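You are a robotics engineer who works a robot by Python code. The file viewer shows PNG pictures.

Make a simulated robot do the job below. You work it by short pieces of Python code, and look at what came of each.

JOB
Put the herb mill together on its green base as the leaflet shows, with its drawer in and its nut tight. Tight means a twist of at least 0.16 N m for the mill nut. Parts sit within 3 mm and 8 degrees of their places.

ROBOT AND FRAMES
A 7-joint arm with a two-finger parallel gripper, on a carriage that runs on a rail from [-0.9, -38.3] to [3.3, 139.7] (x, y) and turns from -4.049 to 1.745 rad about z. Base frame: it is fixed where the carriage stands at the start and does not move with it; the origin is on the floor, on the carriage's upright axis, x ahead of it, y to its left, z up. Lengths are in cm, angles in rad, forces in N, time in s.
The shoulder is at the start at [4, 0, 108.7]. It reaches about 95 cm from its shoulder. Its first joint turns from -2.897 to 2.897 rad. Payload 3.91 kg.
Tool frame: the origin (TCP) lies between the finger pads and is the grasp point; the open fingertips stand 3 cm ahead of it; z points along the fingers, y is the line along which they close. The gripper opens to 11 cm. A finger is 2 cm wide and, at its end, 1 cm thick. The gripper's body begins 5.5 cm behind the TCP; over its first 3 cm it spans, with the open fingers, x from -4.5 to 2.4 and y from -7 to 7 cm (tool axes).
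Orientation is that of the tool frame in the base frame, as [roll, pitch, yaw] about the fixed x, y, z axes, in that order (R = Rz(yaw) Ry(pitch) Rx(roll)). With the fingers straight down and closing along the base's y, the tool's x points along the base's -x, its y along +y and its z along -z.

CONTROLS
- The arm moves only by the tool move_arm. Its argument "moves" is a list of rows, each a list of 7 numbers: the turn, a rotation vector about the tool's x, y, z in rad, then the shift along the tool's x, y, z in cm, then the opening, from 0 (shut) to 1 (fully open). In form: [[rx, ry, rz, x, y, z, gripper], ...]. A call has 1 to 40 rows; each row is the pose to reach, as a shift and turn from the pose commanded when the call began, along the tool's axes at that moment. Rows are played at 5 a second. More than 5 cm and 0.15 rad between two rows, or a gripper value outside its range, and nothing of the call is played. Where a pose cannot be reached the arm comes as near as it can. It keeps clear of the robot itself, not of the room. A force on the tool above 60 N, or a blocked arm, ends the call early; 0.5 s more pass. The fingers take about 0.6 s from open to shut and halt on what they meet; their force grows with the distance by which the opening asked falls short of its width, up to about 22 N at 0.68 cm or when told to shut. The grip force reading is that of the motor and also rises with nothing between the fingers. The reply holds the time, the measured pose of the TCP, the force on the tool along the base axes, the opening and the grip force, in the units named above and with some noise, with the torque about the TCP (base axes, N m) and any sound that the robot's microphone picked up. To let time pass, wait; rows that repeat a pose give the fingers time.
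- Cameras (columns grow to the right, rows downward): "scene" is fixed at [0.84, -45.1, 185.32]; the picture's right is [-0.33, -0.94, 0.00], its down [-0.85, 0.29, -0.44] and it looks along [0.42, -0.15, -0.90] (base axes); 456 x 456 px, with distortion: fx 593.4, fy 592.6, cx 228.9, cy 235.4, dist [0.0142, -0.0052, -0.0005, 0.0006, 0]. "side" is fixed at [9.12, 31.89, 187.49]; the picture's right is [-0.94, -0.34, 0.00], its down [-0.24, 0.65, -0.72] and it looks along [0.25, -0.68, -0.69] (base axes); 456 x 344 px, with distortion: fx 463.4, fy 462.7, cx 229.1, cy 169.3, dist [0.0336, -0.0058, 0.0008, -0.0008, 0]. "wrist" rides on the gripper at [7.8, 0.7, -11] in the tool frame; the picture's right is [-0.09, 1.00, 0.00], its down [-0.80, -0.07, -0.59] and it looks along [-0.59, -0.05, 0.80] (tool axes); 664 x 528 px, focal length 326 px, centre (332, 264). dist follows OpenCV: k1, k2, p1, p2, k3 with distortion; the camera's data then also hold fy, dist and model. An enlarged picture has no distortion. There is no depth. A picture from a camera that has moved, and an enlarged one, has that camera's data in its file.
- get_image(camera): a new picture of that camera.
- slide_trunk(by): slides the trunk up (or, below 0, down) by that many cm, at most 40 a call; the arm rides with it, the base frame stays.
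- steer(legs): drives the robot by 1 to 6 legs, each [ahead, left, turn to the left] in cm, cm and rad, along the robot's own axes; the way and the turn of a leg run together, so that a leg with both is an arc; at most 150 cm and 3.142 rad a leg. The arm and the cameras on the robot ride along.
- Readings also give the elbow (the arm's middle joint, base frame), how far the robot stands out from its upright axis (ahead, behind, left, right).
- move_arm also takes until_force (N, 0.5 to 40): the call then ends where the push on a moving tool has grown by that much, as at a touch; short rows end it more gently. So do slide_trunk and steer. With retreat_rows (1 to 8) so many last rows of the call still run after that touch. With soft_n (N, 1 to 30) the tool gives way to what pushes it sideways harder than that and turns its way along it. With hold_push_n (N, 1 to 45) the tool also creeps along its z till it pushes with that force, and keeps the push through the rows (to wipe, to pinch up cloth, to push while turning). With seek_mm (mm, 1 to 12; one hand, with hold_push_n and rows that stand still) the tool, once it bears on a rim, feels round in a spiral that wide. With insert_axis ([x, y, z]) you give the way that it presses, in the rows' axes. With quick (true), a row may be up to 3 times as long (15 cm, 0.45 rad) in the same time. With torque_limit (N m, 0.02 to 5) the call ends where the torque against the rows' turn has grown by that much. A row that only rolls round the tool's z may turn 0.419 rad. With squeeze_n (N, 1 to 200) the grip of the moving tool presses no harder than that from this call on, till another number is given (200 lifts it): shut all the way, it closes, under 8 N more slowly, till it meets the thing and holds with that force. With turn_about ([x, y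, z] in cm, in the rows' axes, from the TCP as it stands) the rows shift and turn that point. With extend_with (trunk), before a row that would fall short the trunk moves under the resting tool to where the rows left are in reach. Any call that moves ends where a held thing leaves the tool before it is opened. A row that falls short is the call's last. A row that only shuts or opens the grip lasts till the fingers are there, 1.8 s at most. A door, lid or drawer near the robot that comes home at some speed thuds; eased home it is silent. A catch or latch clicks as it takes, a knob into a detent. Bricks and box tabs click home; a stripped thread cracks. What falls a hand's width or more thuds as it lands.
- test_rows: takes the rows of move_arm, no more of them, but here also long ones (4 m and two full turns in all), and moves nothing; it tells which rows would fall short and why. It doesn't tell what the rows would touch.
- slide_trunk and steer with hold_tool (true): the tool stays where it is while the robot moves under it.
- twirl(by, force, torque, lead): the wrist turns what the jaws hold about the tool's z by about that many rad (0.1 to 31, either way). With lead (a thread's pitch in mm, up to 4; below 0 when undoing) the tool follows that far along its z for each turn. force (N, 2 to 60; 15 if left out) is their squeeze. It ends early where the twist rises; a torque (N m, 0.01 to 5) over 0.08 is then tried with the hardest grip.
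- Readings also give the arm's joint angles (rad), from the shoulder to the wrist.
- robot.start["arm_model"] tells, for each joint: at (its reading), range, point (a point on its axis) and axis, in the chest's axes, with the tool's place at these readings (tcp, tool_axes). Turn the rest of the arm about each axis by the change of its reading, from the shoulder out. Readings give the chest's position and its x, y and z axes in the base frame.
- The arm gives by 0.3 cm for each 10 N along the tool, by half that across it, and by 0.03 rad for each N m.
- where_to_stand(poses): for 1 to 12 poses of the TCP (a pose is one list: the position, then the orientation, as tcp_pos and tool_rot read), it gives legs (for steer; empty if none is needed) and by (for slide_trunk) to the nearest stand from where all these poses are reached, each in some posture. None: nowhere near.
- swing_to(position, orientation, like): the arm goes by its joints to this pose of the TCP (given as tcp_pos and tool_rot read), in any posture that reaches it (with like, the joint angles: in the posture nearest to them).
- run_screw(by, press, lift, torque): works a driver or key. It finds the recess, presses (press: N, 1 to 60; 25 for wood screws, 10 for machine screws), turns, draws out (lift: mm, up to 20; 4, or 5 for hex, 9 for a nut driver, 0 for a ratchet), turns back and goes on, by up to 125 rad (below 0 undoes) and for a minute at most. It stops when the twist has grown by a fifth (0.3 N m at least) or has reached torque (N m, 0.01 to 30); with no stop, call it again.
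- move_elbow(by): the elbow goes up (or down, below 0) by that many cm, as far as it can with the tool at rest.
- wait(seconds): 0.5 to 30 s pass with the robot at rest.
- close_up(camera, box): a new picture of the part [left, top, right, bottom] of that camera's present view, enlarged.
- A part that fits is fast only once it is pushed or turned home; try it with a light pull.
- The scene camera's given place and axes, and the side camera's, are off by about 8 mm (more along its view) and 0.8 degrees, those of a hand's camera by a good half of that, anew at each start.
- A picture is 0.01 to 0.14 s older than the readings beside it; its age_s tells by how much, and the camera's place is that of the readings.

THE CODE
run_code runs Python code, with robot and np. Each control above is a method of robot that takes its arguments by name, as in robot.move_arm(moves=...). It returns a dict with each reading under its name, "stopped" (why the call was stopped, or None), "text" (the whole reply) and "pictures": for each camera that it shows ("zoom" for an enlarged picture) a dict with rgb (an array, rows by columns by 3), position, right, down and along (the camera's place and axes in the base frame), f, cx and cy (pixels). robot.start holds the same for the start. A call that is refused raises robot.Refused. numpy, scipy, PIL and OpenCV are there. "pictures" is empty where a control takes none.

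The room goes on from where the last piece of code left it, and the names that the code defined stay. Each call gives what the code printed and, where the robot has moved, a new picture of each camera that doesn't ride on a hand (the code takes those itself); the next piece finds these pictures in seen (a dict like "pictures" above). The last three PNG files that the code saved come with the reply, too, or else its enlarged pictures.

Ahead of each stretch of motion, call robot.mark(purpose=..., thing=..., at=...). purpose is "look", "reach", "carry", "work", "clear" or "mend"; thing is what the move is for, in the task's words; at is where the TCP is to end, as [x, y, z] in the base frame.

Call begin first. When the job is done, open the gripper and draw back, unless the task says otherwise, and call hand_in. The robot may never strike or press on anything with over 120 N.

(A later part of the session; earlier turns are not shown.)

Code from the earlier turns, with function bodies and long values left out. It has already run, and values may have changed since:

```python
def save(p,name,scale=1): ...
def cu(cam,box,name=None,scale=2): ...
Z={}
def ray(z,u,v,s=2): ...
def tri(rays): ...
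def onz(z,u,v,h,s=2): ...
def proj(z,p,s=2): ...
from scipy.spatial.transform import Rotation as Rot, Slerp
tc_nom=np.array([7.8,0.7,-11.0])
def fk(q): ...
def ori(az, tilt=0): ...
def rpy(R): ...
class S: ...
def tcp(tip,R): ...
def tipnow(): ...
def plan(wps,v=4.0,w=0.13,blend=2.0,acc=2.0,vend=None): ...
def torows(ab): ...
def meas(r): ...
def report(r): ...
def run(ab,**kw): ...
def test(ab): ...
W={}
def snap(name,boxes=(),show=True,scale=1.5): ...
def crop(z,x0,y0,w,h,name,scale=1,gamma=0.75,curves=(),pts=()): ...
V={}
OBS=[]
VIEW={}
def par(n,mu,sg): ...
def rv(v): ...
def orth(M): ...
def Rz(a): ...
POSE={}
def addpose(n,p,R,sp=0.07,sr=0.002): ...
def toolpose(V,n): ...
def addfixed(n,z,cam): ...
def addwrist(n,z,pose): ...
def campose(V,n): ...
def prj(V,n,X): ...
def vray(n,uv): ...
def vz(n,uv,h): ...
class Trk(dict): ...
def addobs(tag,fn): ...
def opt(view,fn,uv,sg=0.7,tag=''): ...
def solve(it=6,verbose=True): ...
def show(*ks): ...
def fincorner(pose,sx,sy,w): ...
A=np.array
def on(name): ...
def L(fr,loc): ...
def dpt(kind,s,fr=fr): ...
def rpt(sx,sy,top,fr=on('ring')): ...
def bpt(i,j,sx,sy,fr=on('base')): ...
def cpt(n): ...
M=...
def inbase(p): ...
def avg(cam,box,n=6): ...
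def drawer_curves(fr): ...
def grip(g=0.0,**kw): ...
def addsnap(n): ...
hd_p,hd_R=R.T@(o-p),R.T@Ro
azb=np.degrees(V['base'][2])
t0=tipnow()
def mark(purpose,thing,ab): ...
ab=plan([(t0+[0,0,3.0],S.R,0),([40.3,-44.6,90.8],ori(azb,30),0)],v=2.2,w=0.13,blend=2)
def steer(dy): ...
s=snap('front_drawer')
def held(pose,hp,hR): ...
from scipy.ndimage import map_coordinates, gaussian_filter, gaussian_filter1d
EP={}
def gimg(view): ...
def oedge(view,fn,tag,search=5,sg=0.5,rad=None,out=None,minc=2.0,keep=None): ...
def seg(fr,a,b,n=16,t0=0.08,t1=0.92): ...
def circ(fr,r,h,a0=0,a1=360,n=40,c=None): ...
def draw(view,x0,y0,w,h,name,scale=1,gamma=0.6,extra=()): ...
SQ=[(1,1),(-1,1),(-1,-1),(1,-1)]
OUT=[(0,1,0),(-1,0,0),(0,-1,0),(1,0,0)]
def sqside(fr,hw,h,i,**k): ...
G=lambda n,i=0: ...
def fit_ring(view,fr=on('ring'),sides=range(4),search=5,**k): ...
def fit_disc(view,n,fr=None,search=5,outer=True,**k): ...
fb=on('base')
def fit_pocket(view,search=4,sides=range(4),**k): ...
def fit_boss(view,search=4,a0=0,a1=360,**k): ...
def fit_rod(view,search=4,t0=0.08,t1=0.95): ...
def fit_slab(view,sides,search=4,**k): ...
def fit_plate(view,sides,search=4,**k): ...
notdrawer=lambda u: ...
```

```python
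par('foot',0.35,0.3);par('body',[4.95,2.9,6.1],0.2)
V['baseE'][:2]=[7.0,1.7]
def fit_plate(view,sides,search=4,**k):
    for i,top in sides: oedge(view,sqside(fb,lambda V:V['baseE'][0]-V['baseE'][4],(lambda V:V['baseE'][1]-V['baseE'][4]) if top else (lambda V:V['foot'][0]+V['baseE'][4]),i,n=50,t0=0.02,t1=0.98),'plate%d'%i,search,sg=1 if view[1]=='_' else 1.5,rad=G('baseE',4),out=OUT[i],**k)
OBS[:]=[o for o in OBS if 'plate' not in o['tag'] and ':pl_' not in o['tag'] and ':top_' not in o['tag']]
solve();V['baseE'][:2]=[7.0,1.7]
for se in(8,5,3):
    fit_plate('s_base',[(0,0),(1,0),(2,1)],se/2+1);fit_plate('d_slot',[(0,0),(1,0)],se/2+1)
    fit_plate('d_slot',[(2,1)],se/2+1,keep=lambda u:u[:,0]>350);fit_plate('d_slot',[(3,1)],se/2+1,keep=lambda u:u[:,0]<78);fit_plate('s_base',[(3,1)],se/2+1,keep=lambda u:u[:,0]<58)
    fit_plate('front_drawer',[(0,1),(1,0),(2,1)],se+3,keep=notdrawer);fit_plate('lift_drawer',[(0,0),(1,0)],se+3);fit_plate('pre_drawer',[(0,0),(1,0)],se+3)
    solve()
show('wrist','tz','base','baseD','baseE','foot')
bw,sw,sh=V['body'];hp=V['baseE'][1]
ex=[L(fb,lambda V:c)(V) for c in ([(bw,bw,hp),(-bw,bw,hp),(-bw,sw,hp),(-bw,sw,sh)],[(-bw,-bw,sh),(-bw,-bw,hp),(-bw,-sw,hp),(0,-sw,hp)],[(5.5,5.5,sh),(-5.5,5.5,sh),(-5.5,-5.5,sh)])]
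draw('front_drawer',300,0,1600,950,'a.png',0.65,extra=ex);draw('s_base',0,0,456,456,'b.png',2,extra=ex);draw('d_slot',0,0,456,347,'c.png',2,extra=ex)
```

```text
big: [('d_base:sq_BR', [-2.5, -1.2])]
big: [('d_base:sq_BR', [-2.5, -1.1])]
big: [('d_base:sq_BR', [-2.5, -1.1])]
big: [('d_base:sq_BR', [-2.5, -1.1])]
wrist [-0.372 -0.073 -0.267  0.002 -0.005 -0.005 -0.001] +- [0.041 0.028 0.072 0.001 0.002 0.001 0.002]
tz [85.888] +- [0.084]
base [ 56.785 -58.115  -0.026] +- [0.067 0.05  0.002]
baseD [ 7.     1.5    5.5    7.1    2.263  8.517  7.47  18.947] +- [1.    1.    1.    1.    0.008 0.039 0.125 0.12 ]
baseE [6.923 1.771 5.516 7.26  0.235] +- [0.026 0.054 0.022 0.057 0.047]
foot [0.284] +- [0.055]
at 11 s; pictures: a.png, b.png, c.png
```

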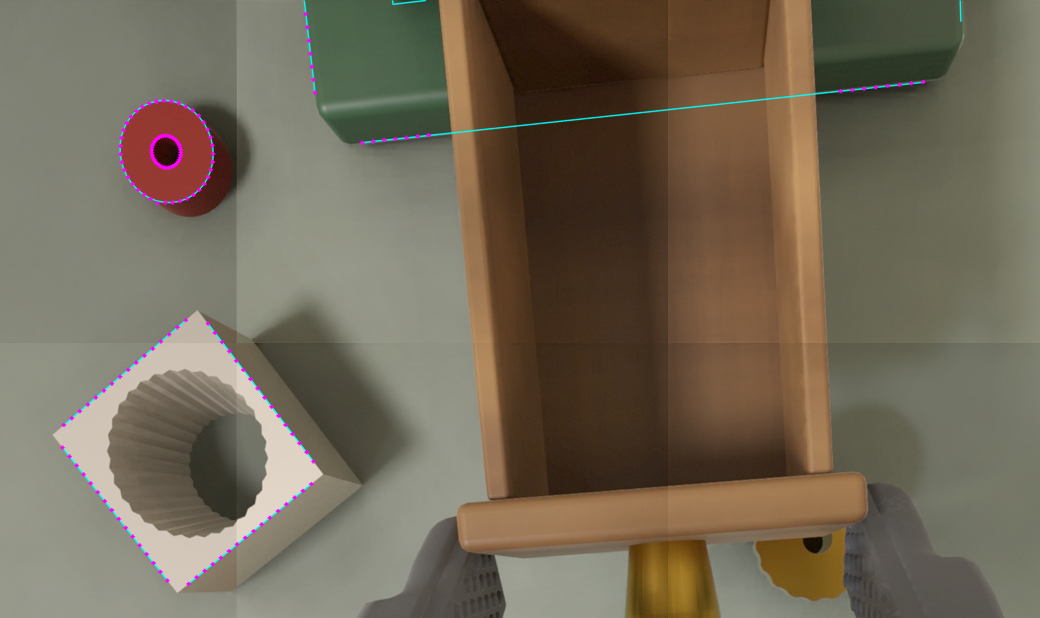

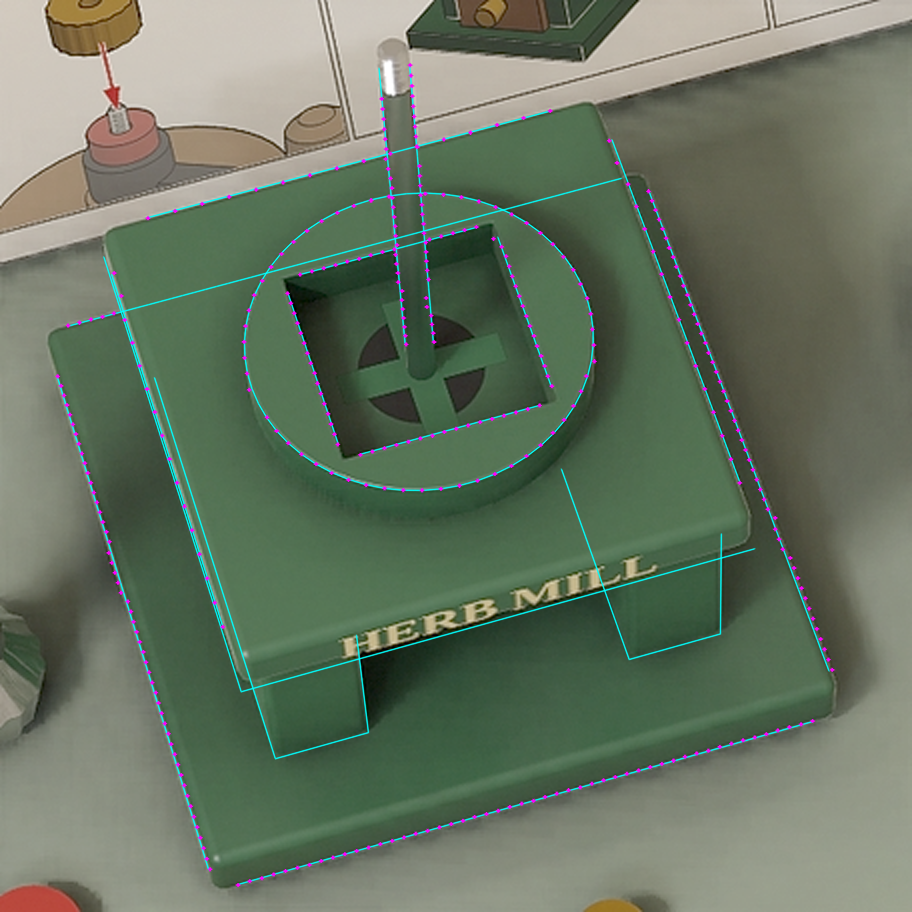

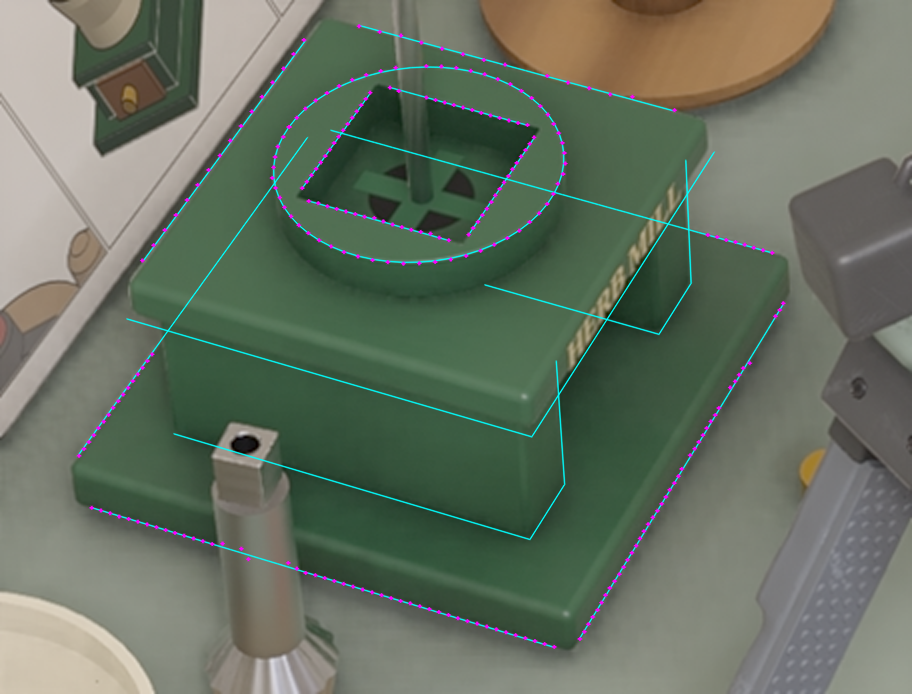

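```python
OBS[:]=[o for o in OBS if ':sq_' not in o['tag']]
solve()
p,R=toolpose(V,'at_drawer');o,Ro=on('drawer')(V)
hd_p,hd_R=R.T@(o-p),R.T@Ro
def tool_for(hp,hR,loc,yaw=0):
    o,Rb=fb(V);Rt=Rb@Rz(yaw)@hR.T;p=o+Rb@A(loc,float)-Rt@hp
    return p+3*Rt[:,2],Rt
t1,R1=tool_for(hd_p,hd_R,(-14.2,0,1.96));print(t1,tipnow())
ab=plan([(t1,R1,0)],v=1.5,blend=2);mark('carry','drawer',ab);r=run(ab)
s=snap('mouth',show=False);addsnap('mouth')
for se in(12,5):
    fit_ring('mouth',search=se);fit_disc('mouth','red',search=se);fit_plate('mouth',[(0,1),(1,0),(2,1)],se,keep=notdrawer);solve()
show('pose_mouth')
fh=held('mouth',hd_p,hd_R)
for c in [(0,0,0),(8.34,2.75,0),(8.34,-2.75,0)]: print(inbase(L(fh,lambda V:c)(V)))
Z['d_mouth']=avg('side',[150,148,226,205],3);addfixed('d_mouth',Z['d_mouth'],'side')
Z['s_mouth']=avg('scene',[170,180,246,256],3);addfixed('s_mouth',Z['s_mouth'],'scene')
ex2=ex+drawer_curves(fh)
draw('mouth',500,0,1400,950,'a.png',0.7,extra=ex2);draw('s_mouth',0,0,456,456,'b.png',2,extra=drawer_curves(fh));draw('d_mouth',0,0,456,347,'c.png',2,extra=drawer_curves(fh))
```

```text
big: []
[ 41.671 -57.718  89.533] [ 40.03 -57.85  90.83]
t 12.2 stop None | tip [ 41.368 -57.778  89.531] dp [-0.305 -0.042 -0.003] dR [-0.003 -0.001 -0.006] F [-0.5, 0.0, -0.1] M [-0.01, 0.01, 0.01] w 6.48 gf 22.4 q [0.906, 0.674, -0.171, 1.824, 1.066, 0.627, 1.262]
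    ["joints allow a turn about the tool's z of: [1.745, -5.934]"]
mouth pic-meas [ 0.052 -0.036  0.154] [ 0.002 -0.001  0.002]
big: [('mouth:redi', 1.9)]
big: []
pose_mouth [ 0.066  0.014  0.058  0.001  0.    -0.001] +- [0.027 0.032 0.03  0.001 0.001 0.001]
[-14.411  -0.042   2.042]
[-6.055  2.661  2.047]
[-6.086 -2.839  2.053]
at 12 s; pictures: scene, side, a.png, b.png, c.png
```

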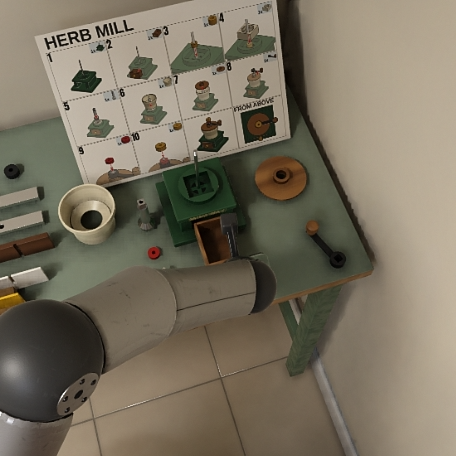

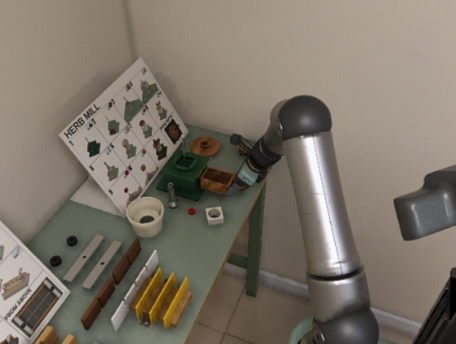

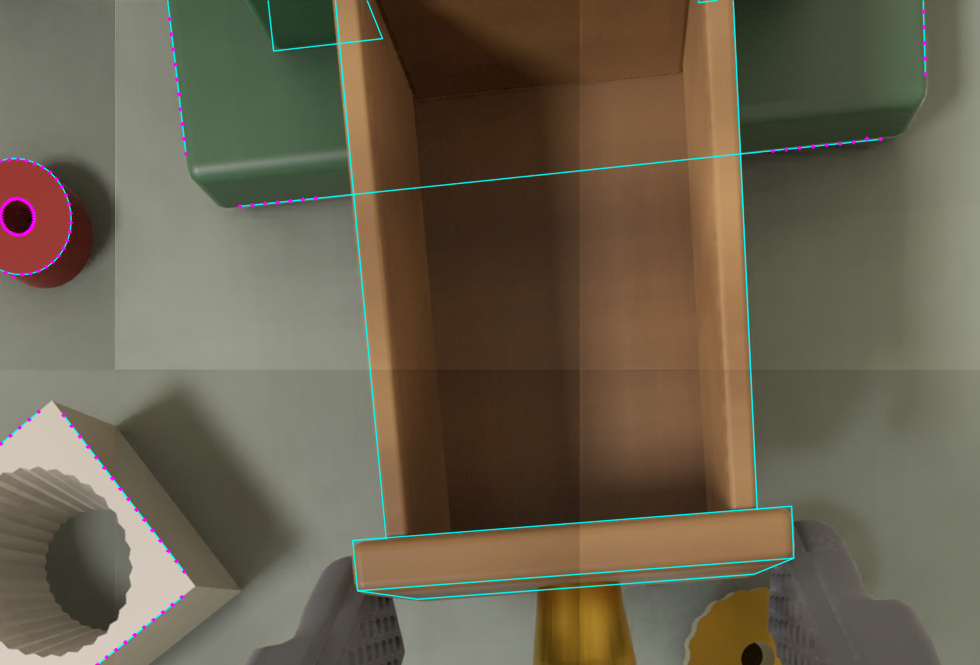

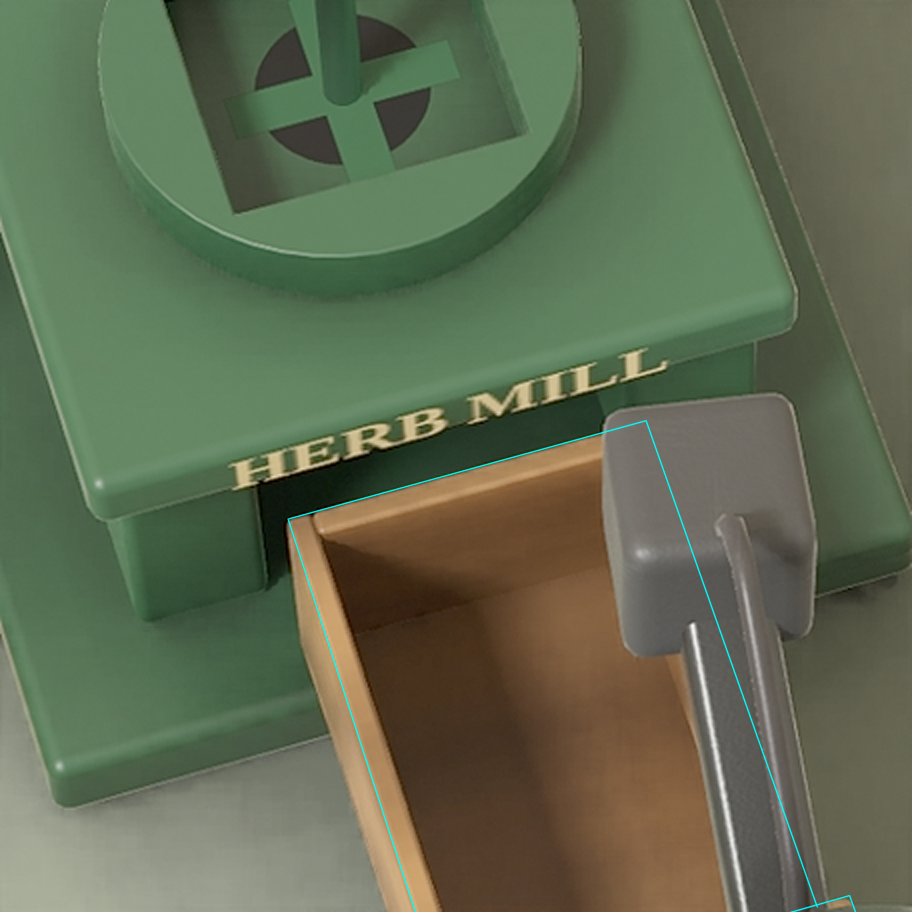

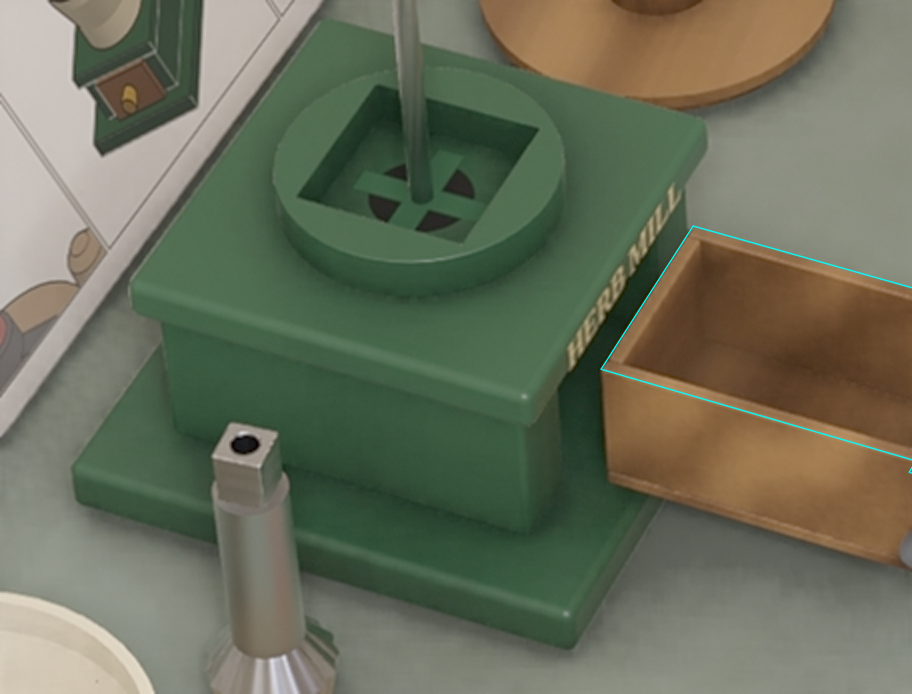

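```python
ta,Ra=tool_for(hd_p,hd_R,(-13.6,0.04,1.89),0.004);tb,_=tool_for(hd_p,hd_R,(-5.6,0.03,1.89),0.004);tcc,_=tool_for(hd_p,hd_R,(-4.45,0.03,1.89),0.004)
def line(a,b,R,step,g):
    n=max(int(np.ceil(np.linalg.norm(A(b)-A(a))/step)),1);return [(tcp(A(a)+(A(b)-A(a))*(i+1)/n,R),R,g) for i in range(n)]
ab=line(tipnow(),ta,Ra,0.3,0)+line(ta,tb,Ra,0.5,0)+line(tb,tcc,Ra,0.17,0)
mark('work','drawer',ab);r=run(ab,until_force=5)
s=snap('drawer_in');addsnap('drawer_in')
fh=held('drawer_in',hd_p,hd_R);print(inbase(fh(V)[0]))
Z['d_in']=avg('side',[150,148,226,205],3);addfixed('d_in',Z['d_in'],'side');draw('d_in',0,0,456,347,'c.png',2,extra=drawer_curves(fh)[1:])
draw('drawer_in',700,0,1300,1050,'a.png',0.75,extra=drawer_curves(fh)[1:])
```

```text
t 17.6 stop None | tip [ 50.928 -58.053  89.391] dp [-0.469 -0.088 -0.048] dR [-0.001 -0.001 -0.002] F [-3.9, 1.7, -0.2] M [-0.07, 0.0, -0.01] w 6.48 gf 22.0 q [0.75, 0.789, -0.206, 1.597, 0.998, 0.646, 1.503]
    ["joints allow a turn about the tool's z of: [1.571, -5.934]"]
drawer_in pic-meas [ 0.098 -0.113 -0.014] [0.    0.002 0.003]
[-4.918 -0.078  1.841]
at 18 s; pictures: scene, side, w_drawer_in.png, c.png, a.png
```

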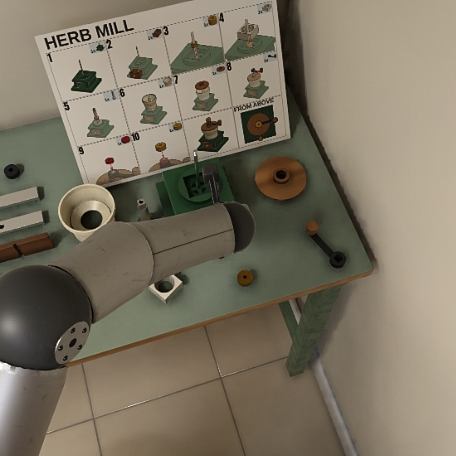

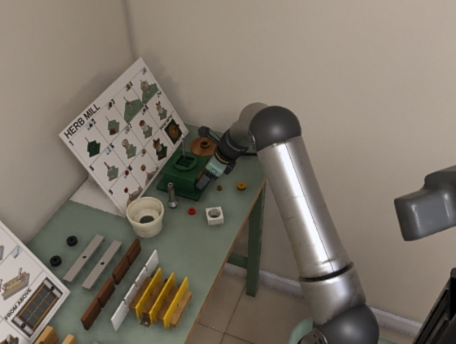

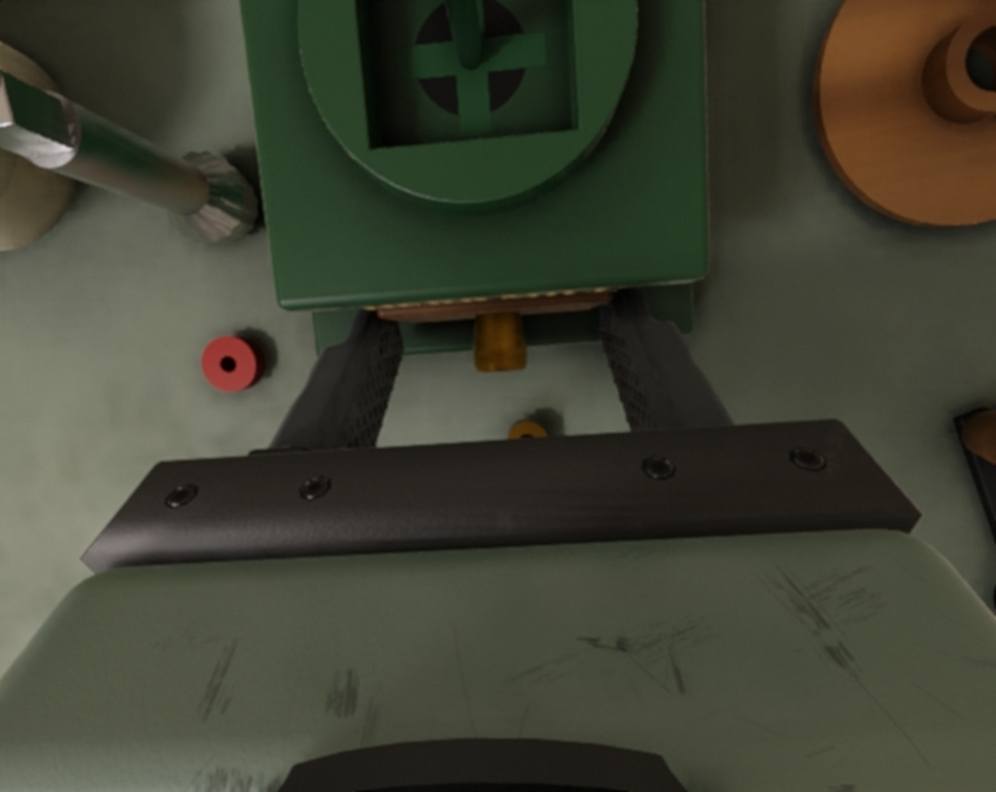

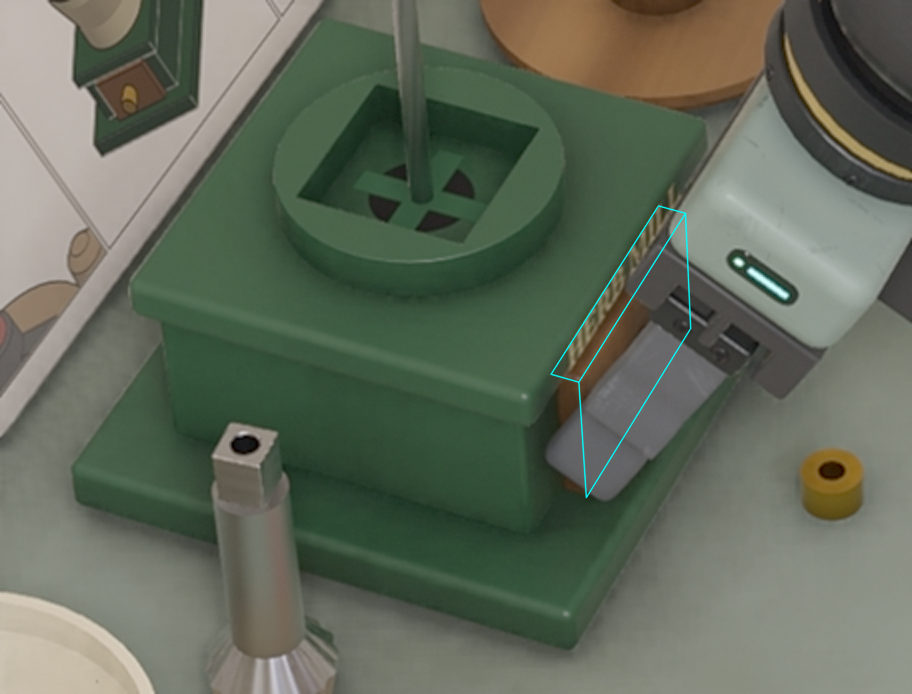

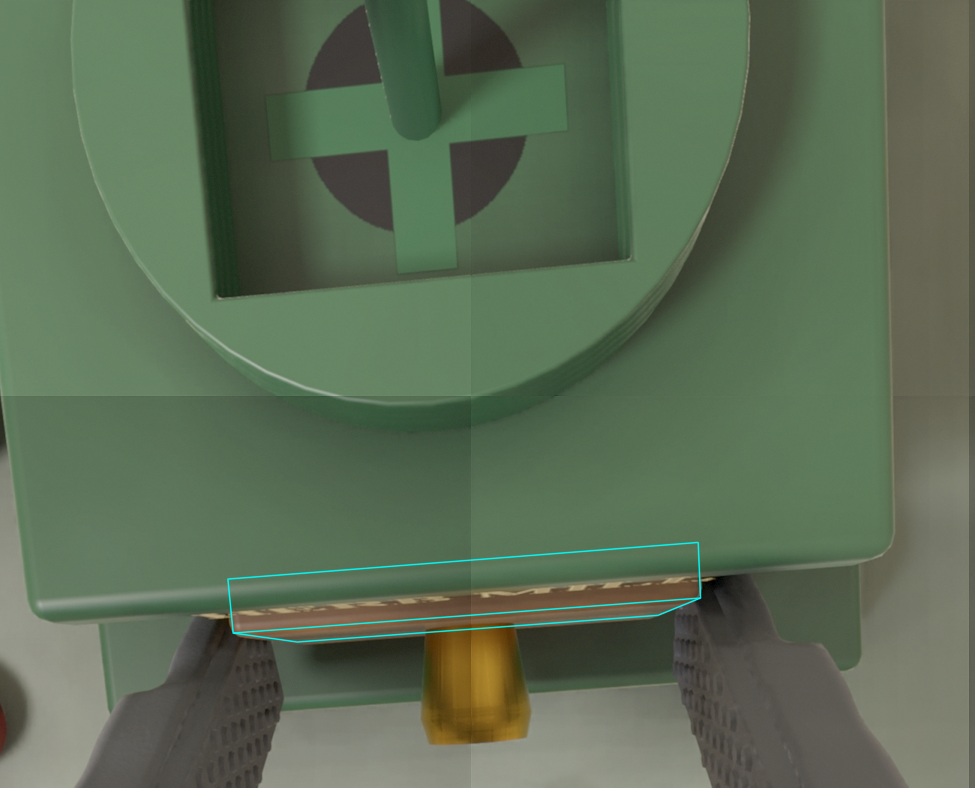

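```python
def visible(u): return u[:,1]<1150-0.06*(u[:,0]-1300)-25
for se in(15,5):
    fit_disc('drawer_in','red',search=se);fit_pocket('drawer_in',se,[0,1,2]);fit_boss('drawer_in',se);fit_slab('drawer_in',[0,2],se);fit_rod('drawer_in',se,0.01,0.15);solve()
show('pose_drawer_in','wrist','base','baseD','bush','tz')
print(inbase(held('drawer_in',hd_p,hd_R)(V)[0]))
azb=np.degrees(V['base'][2]);ux=Rz(V['base'][2])[:,0]
Rb25=ori(azb,25)
gb=on('bush')(V)[0]+ux*0.27+[0,0,0.6]
t0=tipnow()
ab=[(S.p-ux*0.1,S.R,7.7/11),(S.p-ux*0.25,S.R,7.7/11)]
mark('clear','drawer',tcp(t0-ux*3.0+[0,0,.5],S.R));r=run(ab)
ab=plan([(t0-ux*3.3+[0,0,.5],S.R,7.7/11),(gb+[0,0,1.8],Rb25,3.2/11)],v=1.8,blend=2)
mark('reach','brass bush',tcp(gb,Rb25));r=run(ab)
s=snap('pre_bush');addsnap('pre_bush')
```

```text
big: [('drawer_in:boss0', 0.96)]
big: [('drawer_in:boss0', 0.8)]
pose_drawer_in [-0.03   0.006 -0.004  0.001  0.    -0.002] +- [0.03  0.029 0.028 0.001 0.001 0.001]
wrist [-0.362 -0.04  -0.245  0.004 -0.006 -0.003 -0.002] +- [0.036 0.02  0.069 0.001 0.001 0.001 0.002]
base [ 56.784 -58.129  -0.025] +- [0.05  0.033 0.001]
baseD [ 7.     1.5    5.5    7.1    2.278  8.538  7.485 18.988] +- [1.    1.    1.    1.    0.006 0.034 0.124 0.115]
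bush [ 46.1   -58.589  -0.012] +- [0.038 0.031 0.295]
tz [85.848] +- [0.079]
[-4.974 -0.068  1.851]
t 18.1 stop None | tip [ 50.965 -58.044  89.35 ] dp [-0.179 -0.084 -0.088] dR [-0.001  0.    -0.003] F [0.0, -0.2, -0.9] M [-0.01, 0.01, 0.02] w 7.71 gf 0.2 q [0.749, 0.787, -0.208, 1.599, 0.997, 0.646, 1.506]
    ["joints allow a turn about the tool's z of: [1.571, -5.934]"]
t 19.6 stop None | tip [ 46.143 -58.674  88.219] dp [-0.223 -0.067 -0.027] dR [-0.001  0.001 -0.006] F [0.4, 0.1, 0.2] M [0.01, 0.0, 0.03] w 3.21 gf 0.1 q [0.756, 0.771, -0.264, 1.656, 0.935, 0.66, 1.51]
    ["joints allow a turn about the tool's z of: [1.571, -5.934]"]
pre_bush pic-meas [-0.164  0.01   0.049] [0.002 0.001 0.001]
at 20 s; pictures: scene, side, w_pre_bush.png
```

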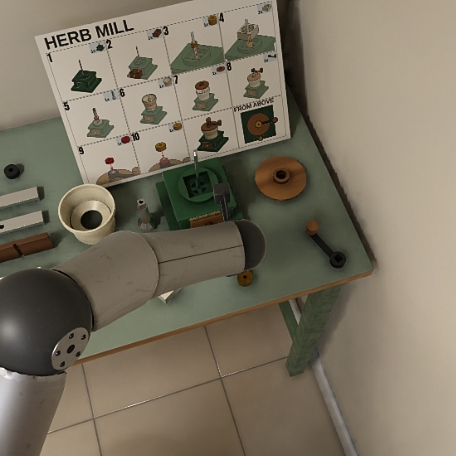

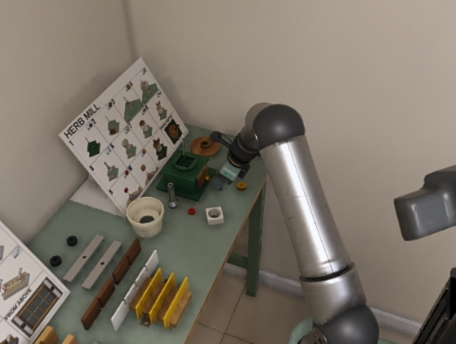

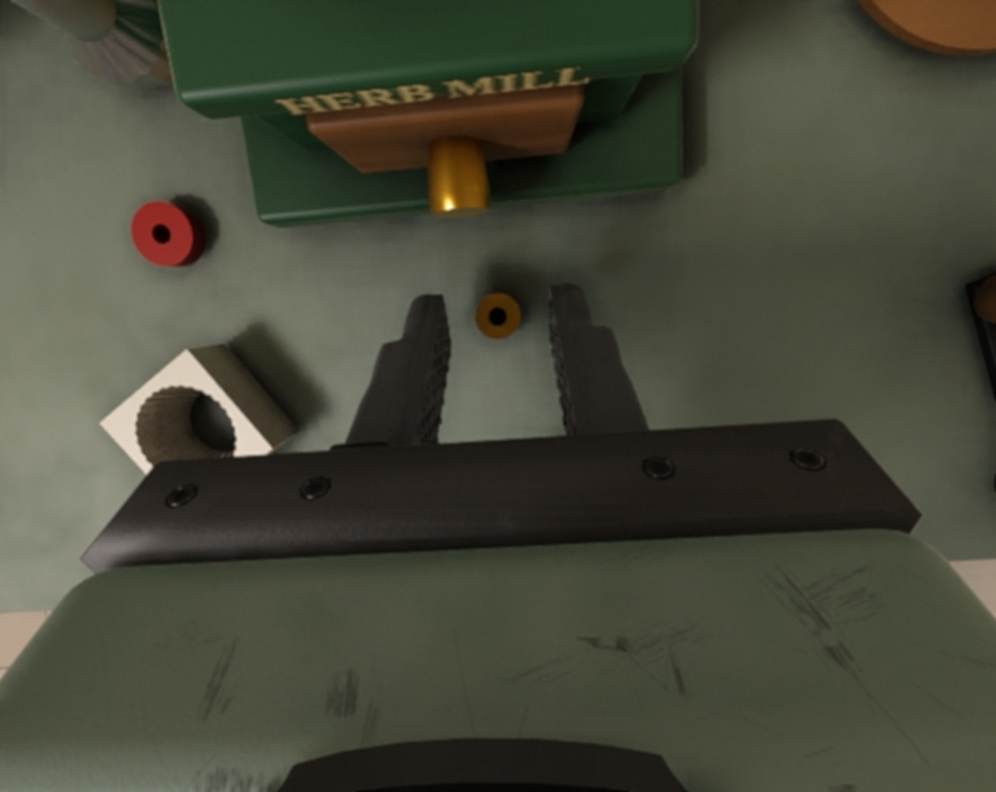

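```python
def sync(n,k=1.0,kr=0.7):
    p,R=toolpose(V,n);tipv=p+3*R[:,2];t=tipnow();dr=Rot.from_matrix(R@S.R.T).as_rotvec()
    print('sync',n,tipv-t,dr)
    S.R=rv(kr*dr)@S.R;S.p=tcp(t+k*(tipv-t),S.R)
n='pre_bush'
for se in(14,5):
    fit_disc(n,'red',search=se);fit_disc(n,'bush',search=se);fit_ring(n,sides=[3],search=se);fit_ring(n,sides=[0,2],search=se,keep=visible);fit_plate(n,[(1,0)],se,keep=lambda u:(u[:,0]<1100)|(u[:,0]>1350));fit_slab(n,[0,2],se);solve()
show('pose_'+n,'wrist','base','tz','bush','bushR','bushH','redR','redH','ringD')
for k in POSE:
    if k in W:
        s=W[k];p,R=toolpose(V,k);pm,Rm=meas(s['r']);pf,Rf,_=fk(s['r']['joint angles']);pp=A(s['full']['position'])-POSE[k][1]@tc_nom
        print(k.ljust(13),'cmd',s['p']-p,'meas',pm-p,'pic',pp-p,'fk',pf+s['r']['chest position']-p)
draw(n,200,0,1800,1300,'a.png',0.55)
```

```text
big: [('pre_bush:bushi', 0.87), ('pre_bush:plate1', 3.98)]
big: [('drawer_in:boss0', 0.8)]
pose_pre_bush [-0.001 -0.005 -0.055 -0.001 -0.003  0.001] +- [0.024 0.025 0.027 0.001 0.001 0.001]
wrist [-0.376 -0.052 -0.252  0.003 -0.005 -0.004 -0.001] +- [0.036 0.019 0.069 0.001 0.001 0.001 0.002]
base [ 56.782 -58.127  -0.025] +- [0.046 0.03  0.001]
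tz [85.854] +- [0.078]
bush [ 46.117 -58.596  -0.011] +- [0.033 0.026 0.087]
bushR [0.803 0.343] +- [0.007 0.004]
bushH [0.944] +- [0.028]
redR [1.104 0.347] +- [0.003 0.002]
redH [0.772] +- [0.023]
ringD [2.2   2.163] +- [0.005 0.023]
pre_drawer    cmd [0.036 0.118 0.153] meas [ 0.065 -0.078 -0.015] pic [-0.093 -0.025  0.163] fk [0.056 0.147 0.061]
at_drawer     cmd [-0.019 -0.051 -0.159] meas [ 0.044  0.078 -0.009] pic [-0.131 -0.046  0.077] fk [ 0.033  0.199 -0.144]
hold_drawer   cmd [-0.073 -0.159 -0.13 ] meas [0. 0. 0.] pic [-0.173 -0.116  0.086] fk [-0.021  0.091 -0.115]
lift_drawer   cmd [ 0.068  0.039 -0.041] meas [-0.092  0.039  0.011] pic [-0.139 -0.07   0.127] fk [-0.055  0.098 -0.046]
front_drawer  cmd [ 0.194 -0.025 -0.005] meas [ 0.033 -0.025  0.047] pic [-0.133 -0.041  0.172] fk [0.026 0.01  0.011]
mouth         cmd [ 0.232  0.03  -0.075] meas [-0.072 -0.012 -0.079] pic [-0.02  -0.048  0.075] fk [ 0.006  0.007 -0.106]
drawer_in     cmd [0.498 0.083 0.036] meas [ 0.029 -0.004 -0.011] pic [ 0.127 -0.117 -0.025] fk [0.212 0.117 0.008]
pre_bush      cmd [0.224 0.071 0.082] meas [0.001 0.005 0.055] pic [-0.162  0.015  0.104] fk [-0.066 -0.023  0.261]
at 20 s; pictures: a.png
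```

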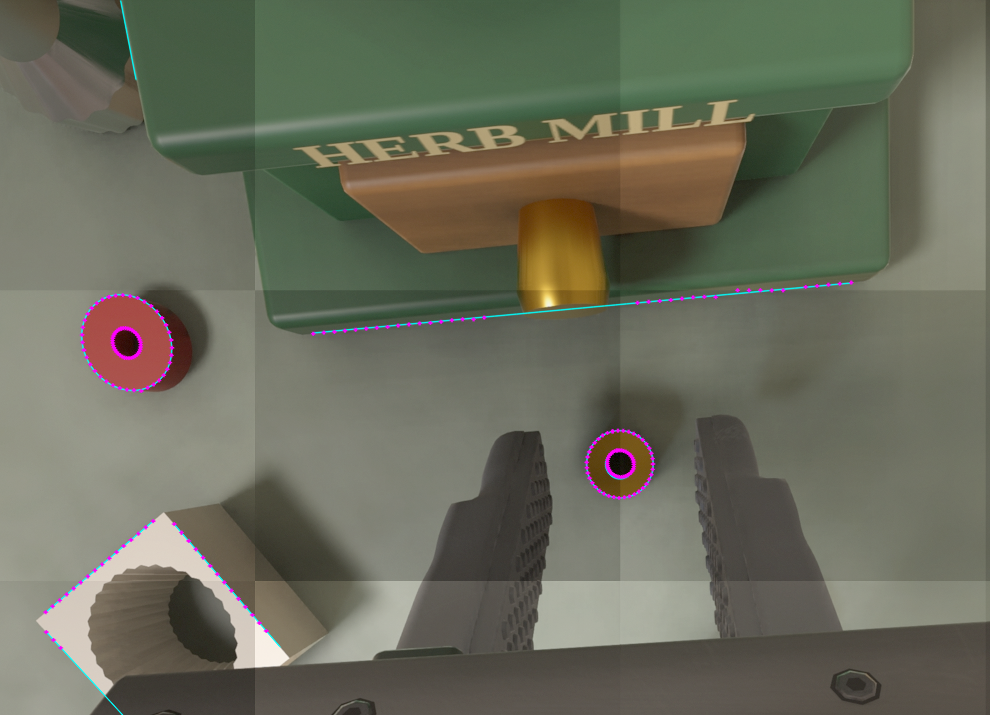

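```python
sync('pre_bush')
gb=on('bush')(V)[0]+ux*0.27+[0,0,0.56]
ab=plan([(gb,Rb25,2.6/11)],v=0.8,blend=1.5);r=run(ab,until_force=5)
s=snap('at_bush',show=False);addsnap('at_bush')
if not r['stopped']:
    r=grip()
    s=snap('hold_bush',show=False);addsnap('hold_bush')
    n='at_bush'
    for se in(12,5):
        fit_disc(n,'red',search=se);fit_disc(n,'bush',search=se);fit_plate(n,[(1,0)],se,keep=lambda u:(u[:,0]<1100)|(u[:,0]>1350));solve()
    show('pose_'+n,'tz','bushH')
    draw('hold_bush',1050,650,560,480,'a.png',1.7,extra=[circ(on('bush'),G('bushR'),G('bushH'))(V)])
    Z['tmp']=avg('side',[190,160,250,205],2);crop(Z['tmp'],0,0,456,347,'b.png',2)
```

```text
sync pre_bush [-0.223 -0.083 -0.081] [-0.002 -0.001 -0.005]
t 20.8 stop None | tip [ 46.354 -58.671  86.469] dp [-0.029 -0.069  0.057] dR [-0.001  0.001  0.002] F [0.2, 0.2, -0.8] M [0.01, -0.01, -0.01] w 2.64 gf 0.1 q [0.766, 0.805, -0.244, 1.649, 0.955, 0.641, 1.478]
    ["joints allow a turn about the tool's z of: [1.571, -5.934]"]
at_bush pic-meas [-0.133 -0.115  0.1  ] [0.001 0.002 0.002]
t 21.1 stop None | tip [ 46.354 -58.671  86.479] dp [-0.029 -0.069  0.067] dR [-0.001  0.001  0.002] F [0.5, -0.3, 0.7] M [0.0, 0.0, 0.0] w 1.53 gf 21.9 q [0.766, 0.805, -0.244, 1.649, 0.955, 0.641, 1.478]
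    ['mean force: [-0.34, -0.15, -0.02]', "joints allow a turn about the tool's z of: [1.571, -5.934]"]
hold_bush pic-meas [-0.142 -0.125  0.089] [0.001 0.002 0.002]
big: [('drawer_in:boss0', 0.81), ('at_bush:bushi', 1.48)]
big: [('drawer_in:boss0', 0.81)]
pose_at_bush [-0.04   0.044  0.059  0.001 -0.     0.   ] +- [0.022 0.023 0.027 0.001 0.001 0.001]
tz [85.828] +- [0.077]
bushH [0.942] +- [0.027]
at 21 s; pictures: scene, side, a.png, b.png
```

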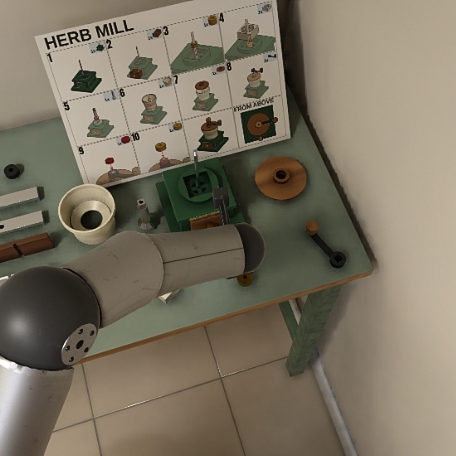

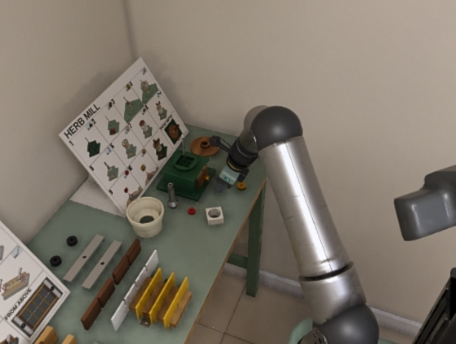

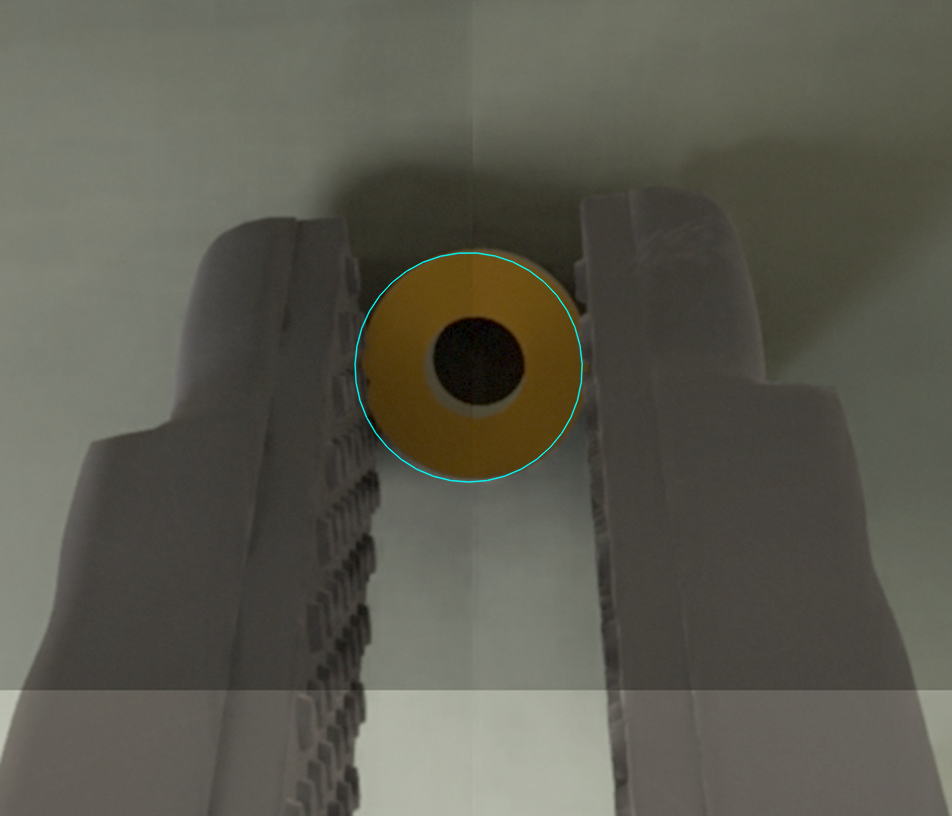

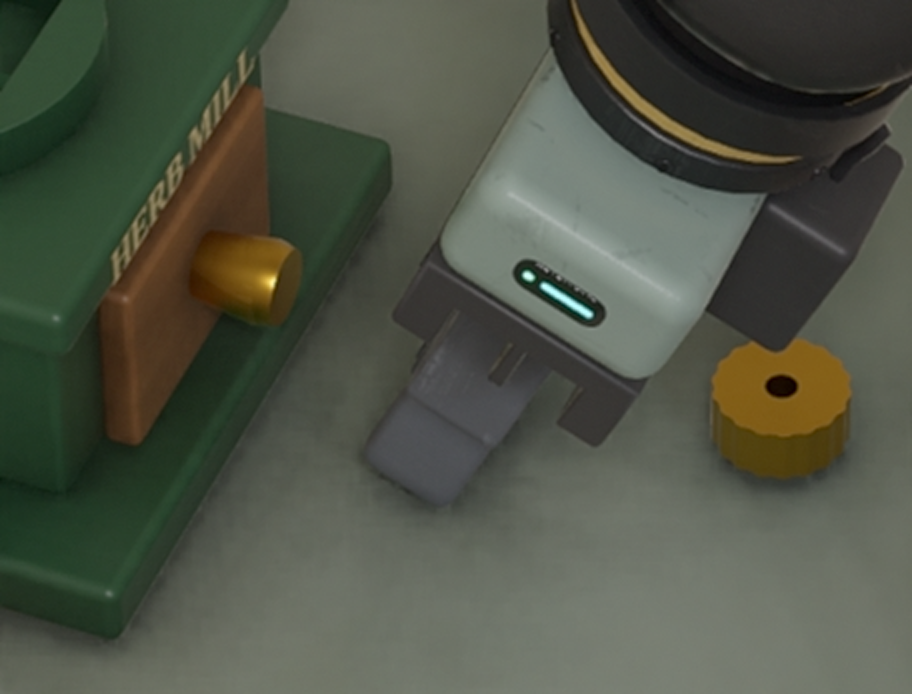

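```python
HELD={}
def mkheld(part,pose,sp=0.06,sr=0.01):
    p,R=toolpose(V,pose);o,Ro=on(part)(V);hp=R.T@(o-p)
    HELD[part]=(hp,R.T@Ro);par('h_'+part,np.zeros(6),A([sp*2,sp*2,sp*0.5,sr,sr,0.03]))
def hget(part,V=V):
    hp,hR=HELD[part];d=V['h_'+part];return hp+hR@d[:3],hR@rv(d[3:])
def hfr(part,pose):
    def fr(V): p,R=toolpose(V,pose);hp,hR=hget(part,V);return p+R@hp,R@hR
    return fr
def tip_for(part,Rt,loc):
    o,Rb=fb(V);return o+Rb@A(loc,float)-Rt@hget(part)[0]+3*Rt[:,2]
mkheld('bush','at_bush');V['h_bush'][1]=-0.04
sync('at_bush',0.7)
tg=tip_for('bush',Rb25,(0,0,19.7));t0=tipnow()
ab=plan([(t0+[0,0,5],Rb25,0),([51.5,-58.2,tg[2]+1.0],Rb25,0),(tg+[0,0,0.8],Rb25,0),(tg,Rb25,0)],v=3.5,blend=2.2)
test(ab);print(np.array([p+3*R[:,2] for p,R,g in ab]))
mark('carry','brass bush',tcp(tip_for('bush',Rb25,(0,0,8)),Rb25));r=run(ab)
s=snap('over_bush');addsnap('over_bush')
n='over_bush'
draw(n,950,520,760,640,'a.png',1.3,extra=[circ(hfr('bush',n),G('bushR'),G('bushH'))(V),circ(fb,G('rodR'),lambda V:18.7)(V),circ(fb,G('bossR'),G('baseD',5))(V)])
Z['tmp']=avg('side',[160,115,220,160],2);addfixed('tmp',Z['tmp'],'side');draw('tmp',0,0,456,347,'b.png',2,extra=[circ(hfr('bush',n),G('bushR'),lambda V:0)(V)])
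```

```text
sync at_bush [-0.075 -0.018  0.114] [0.001 0.002 0.003]
11 every row is in reach
[[ 46.335 -58.616  87.153]
 [ 46.379 -58.612  89.21 ]
 [ 46.781 -58.58   92.268]
 [ 47.603 -58.514  95.356]
 [ 48.607 -58.433  98.415]
 [ 49.633 -58.35  101.54 ]
 [ 50.689 -58.27  104.523]
 [ 52.466 -58.199 106.472]
 [ 54.902 -58.143 106.933]
 [ 56.619 -58.114 106.53 ]
 [ 56.986 -58.108 106.228]]
t 23.7 stop None | tip [ 57.152 -58.276 106.553] dp [ 0.161 -0.164  0.323] dR [ 0.    -0.002 -0.004] F [0.0, 0.6, 0.4] M [0.02, -0.01, 0.0] w 1.53 gf 21.7 q [0.555, 0.719, -0.426, 1.215, 0.7, 1.035, 2.026]
    ["joints allow a turn about the tool's z of: [1.047, -5.934]"]
over_bush pic-meas [-0.123  0.054  0.06 ] [-0.    -0.001  0.002]
at 24 s; pictures: scene, side, w_over_bush.png, a.png, b.png
```

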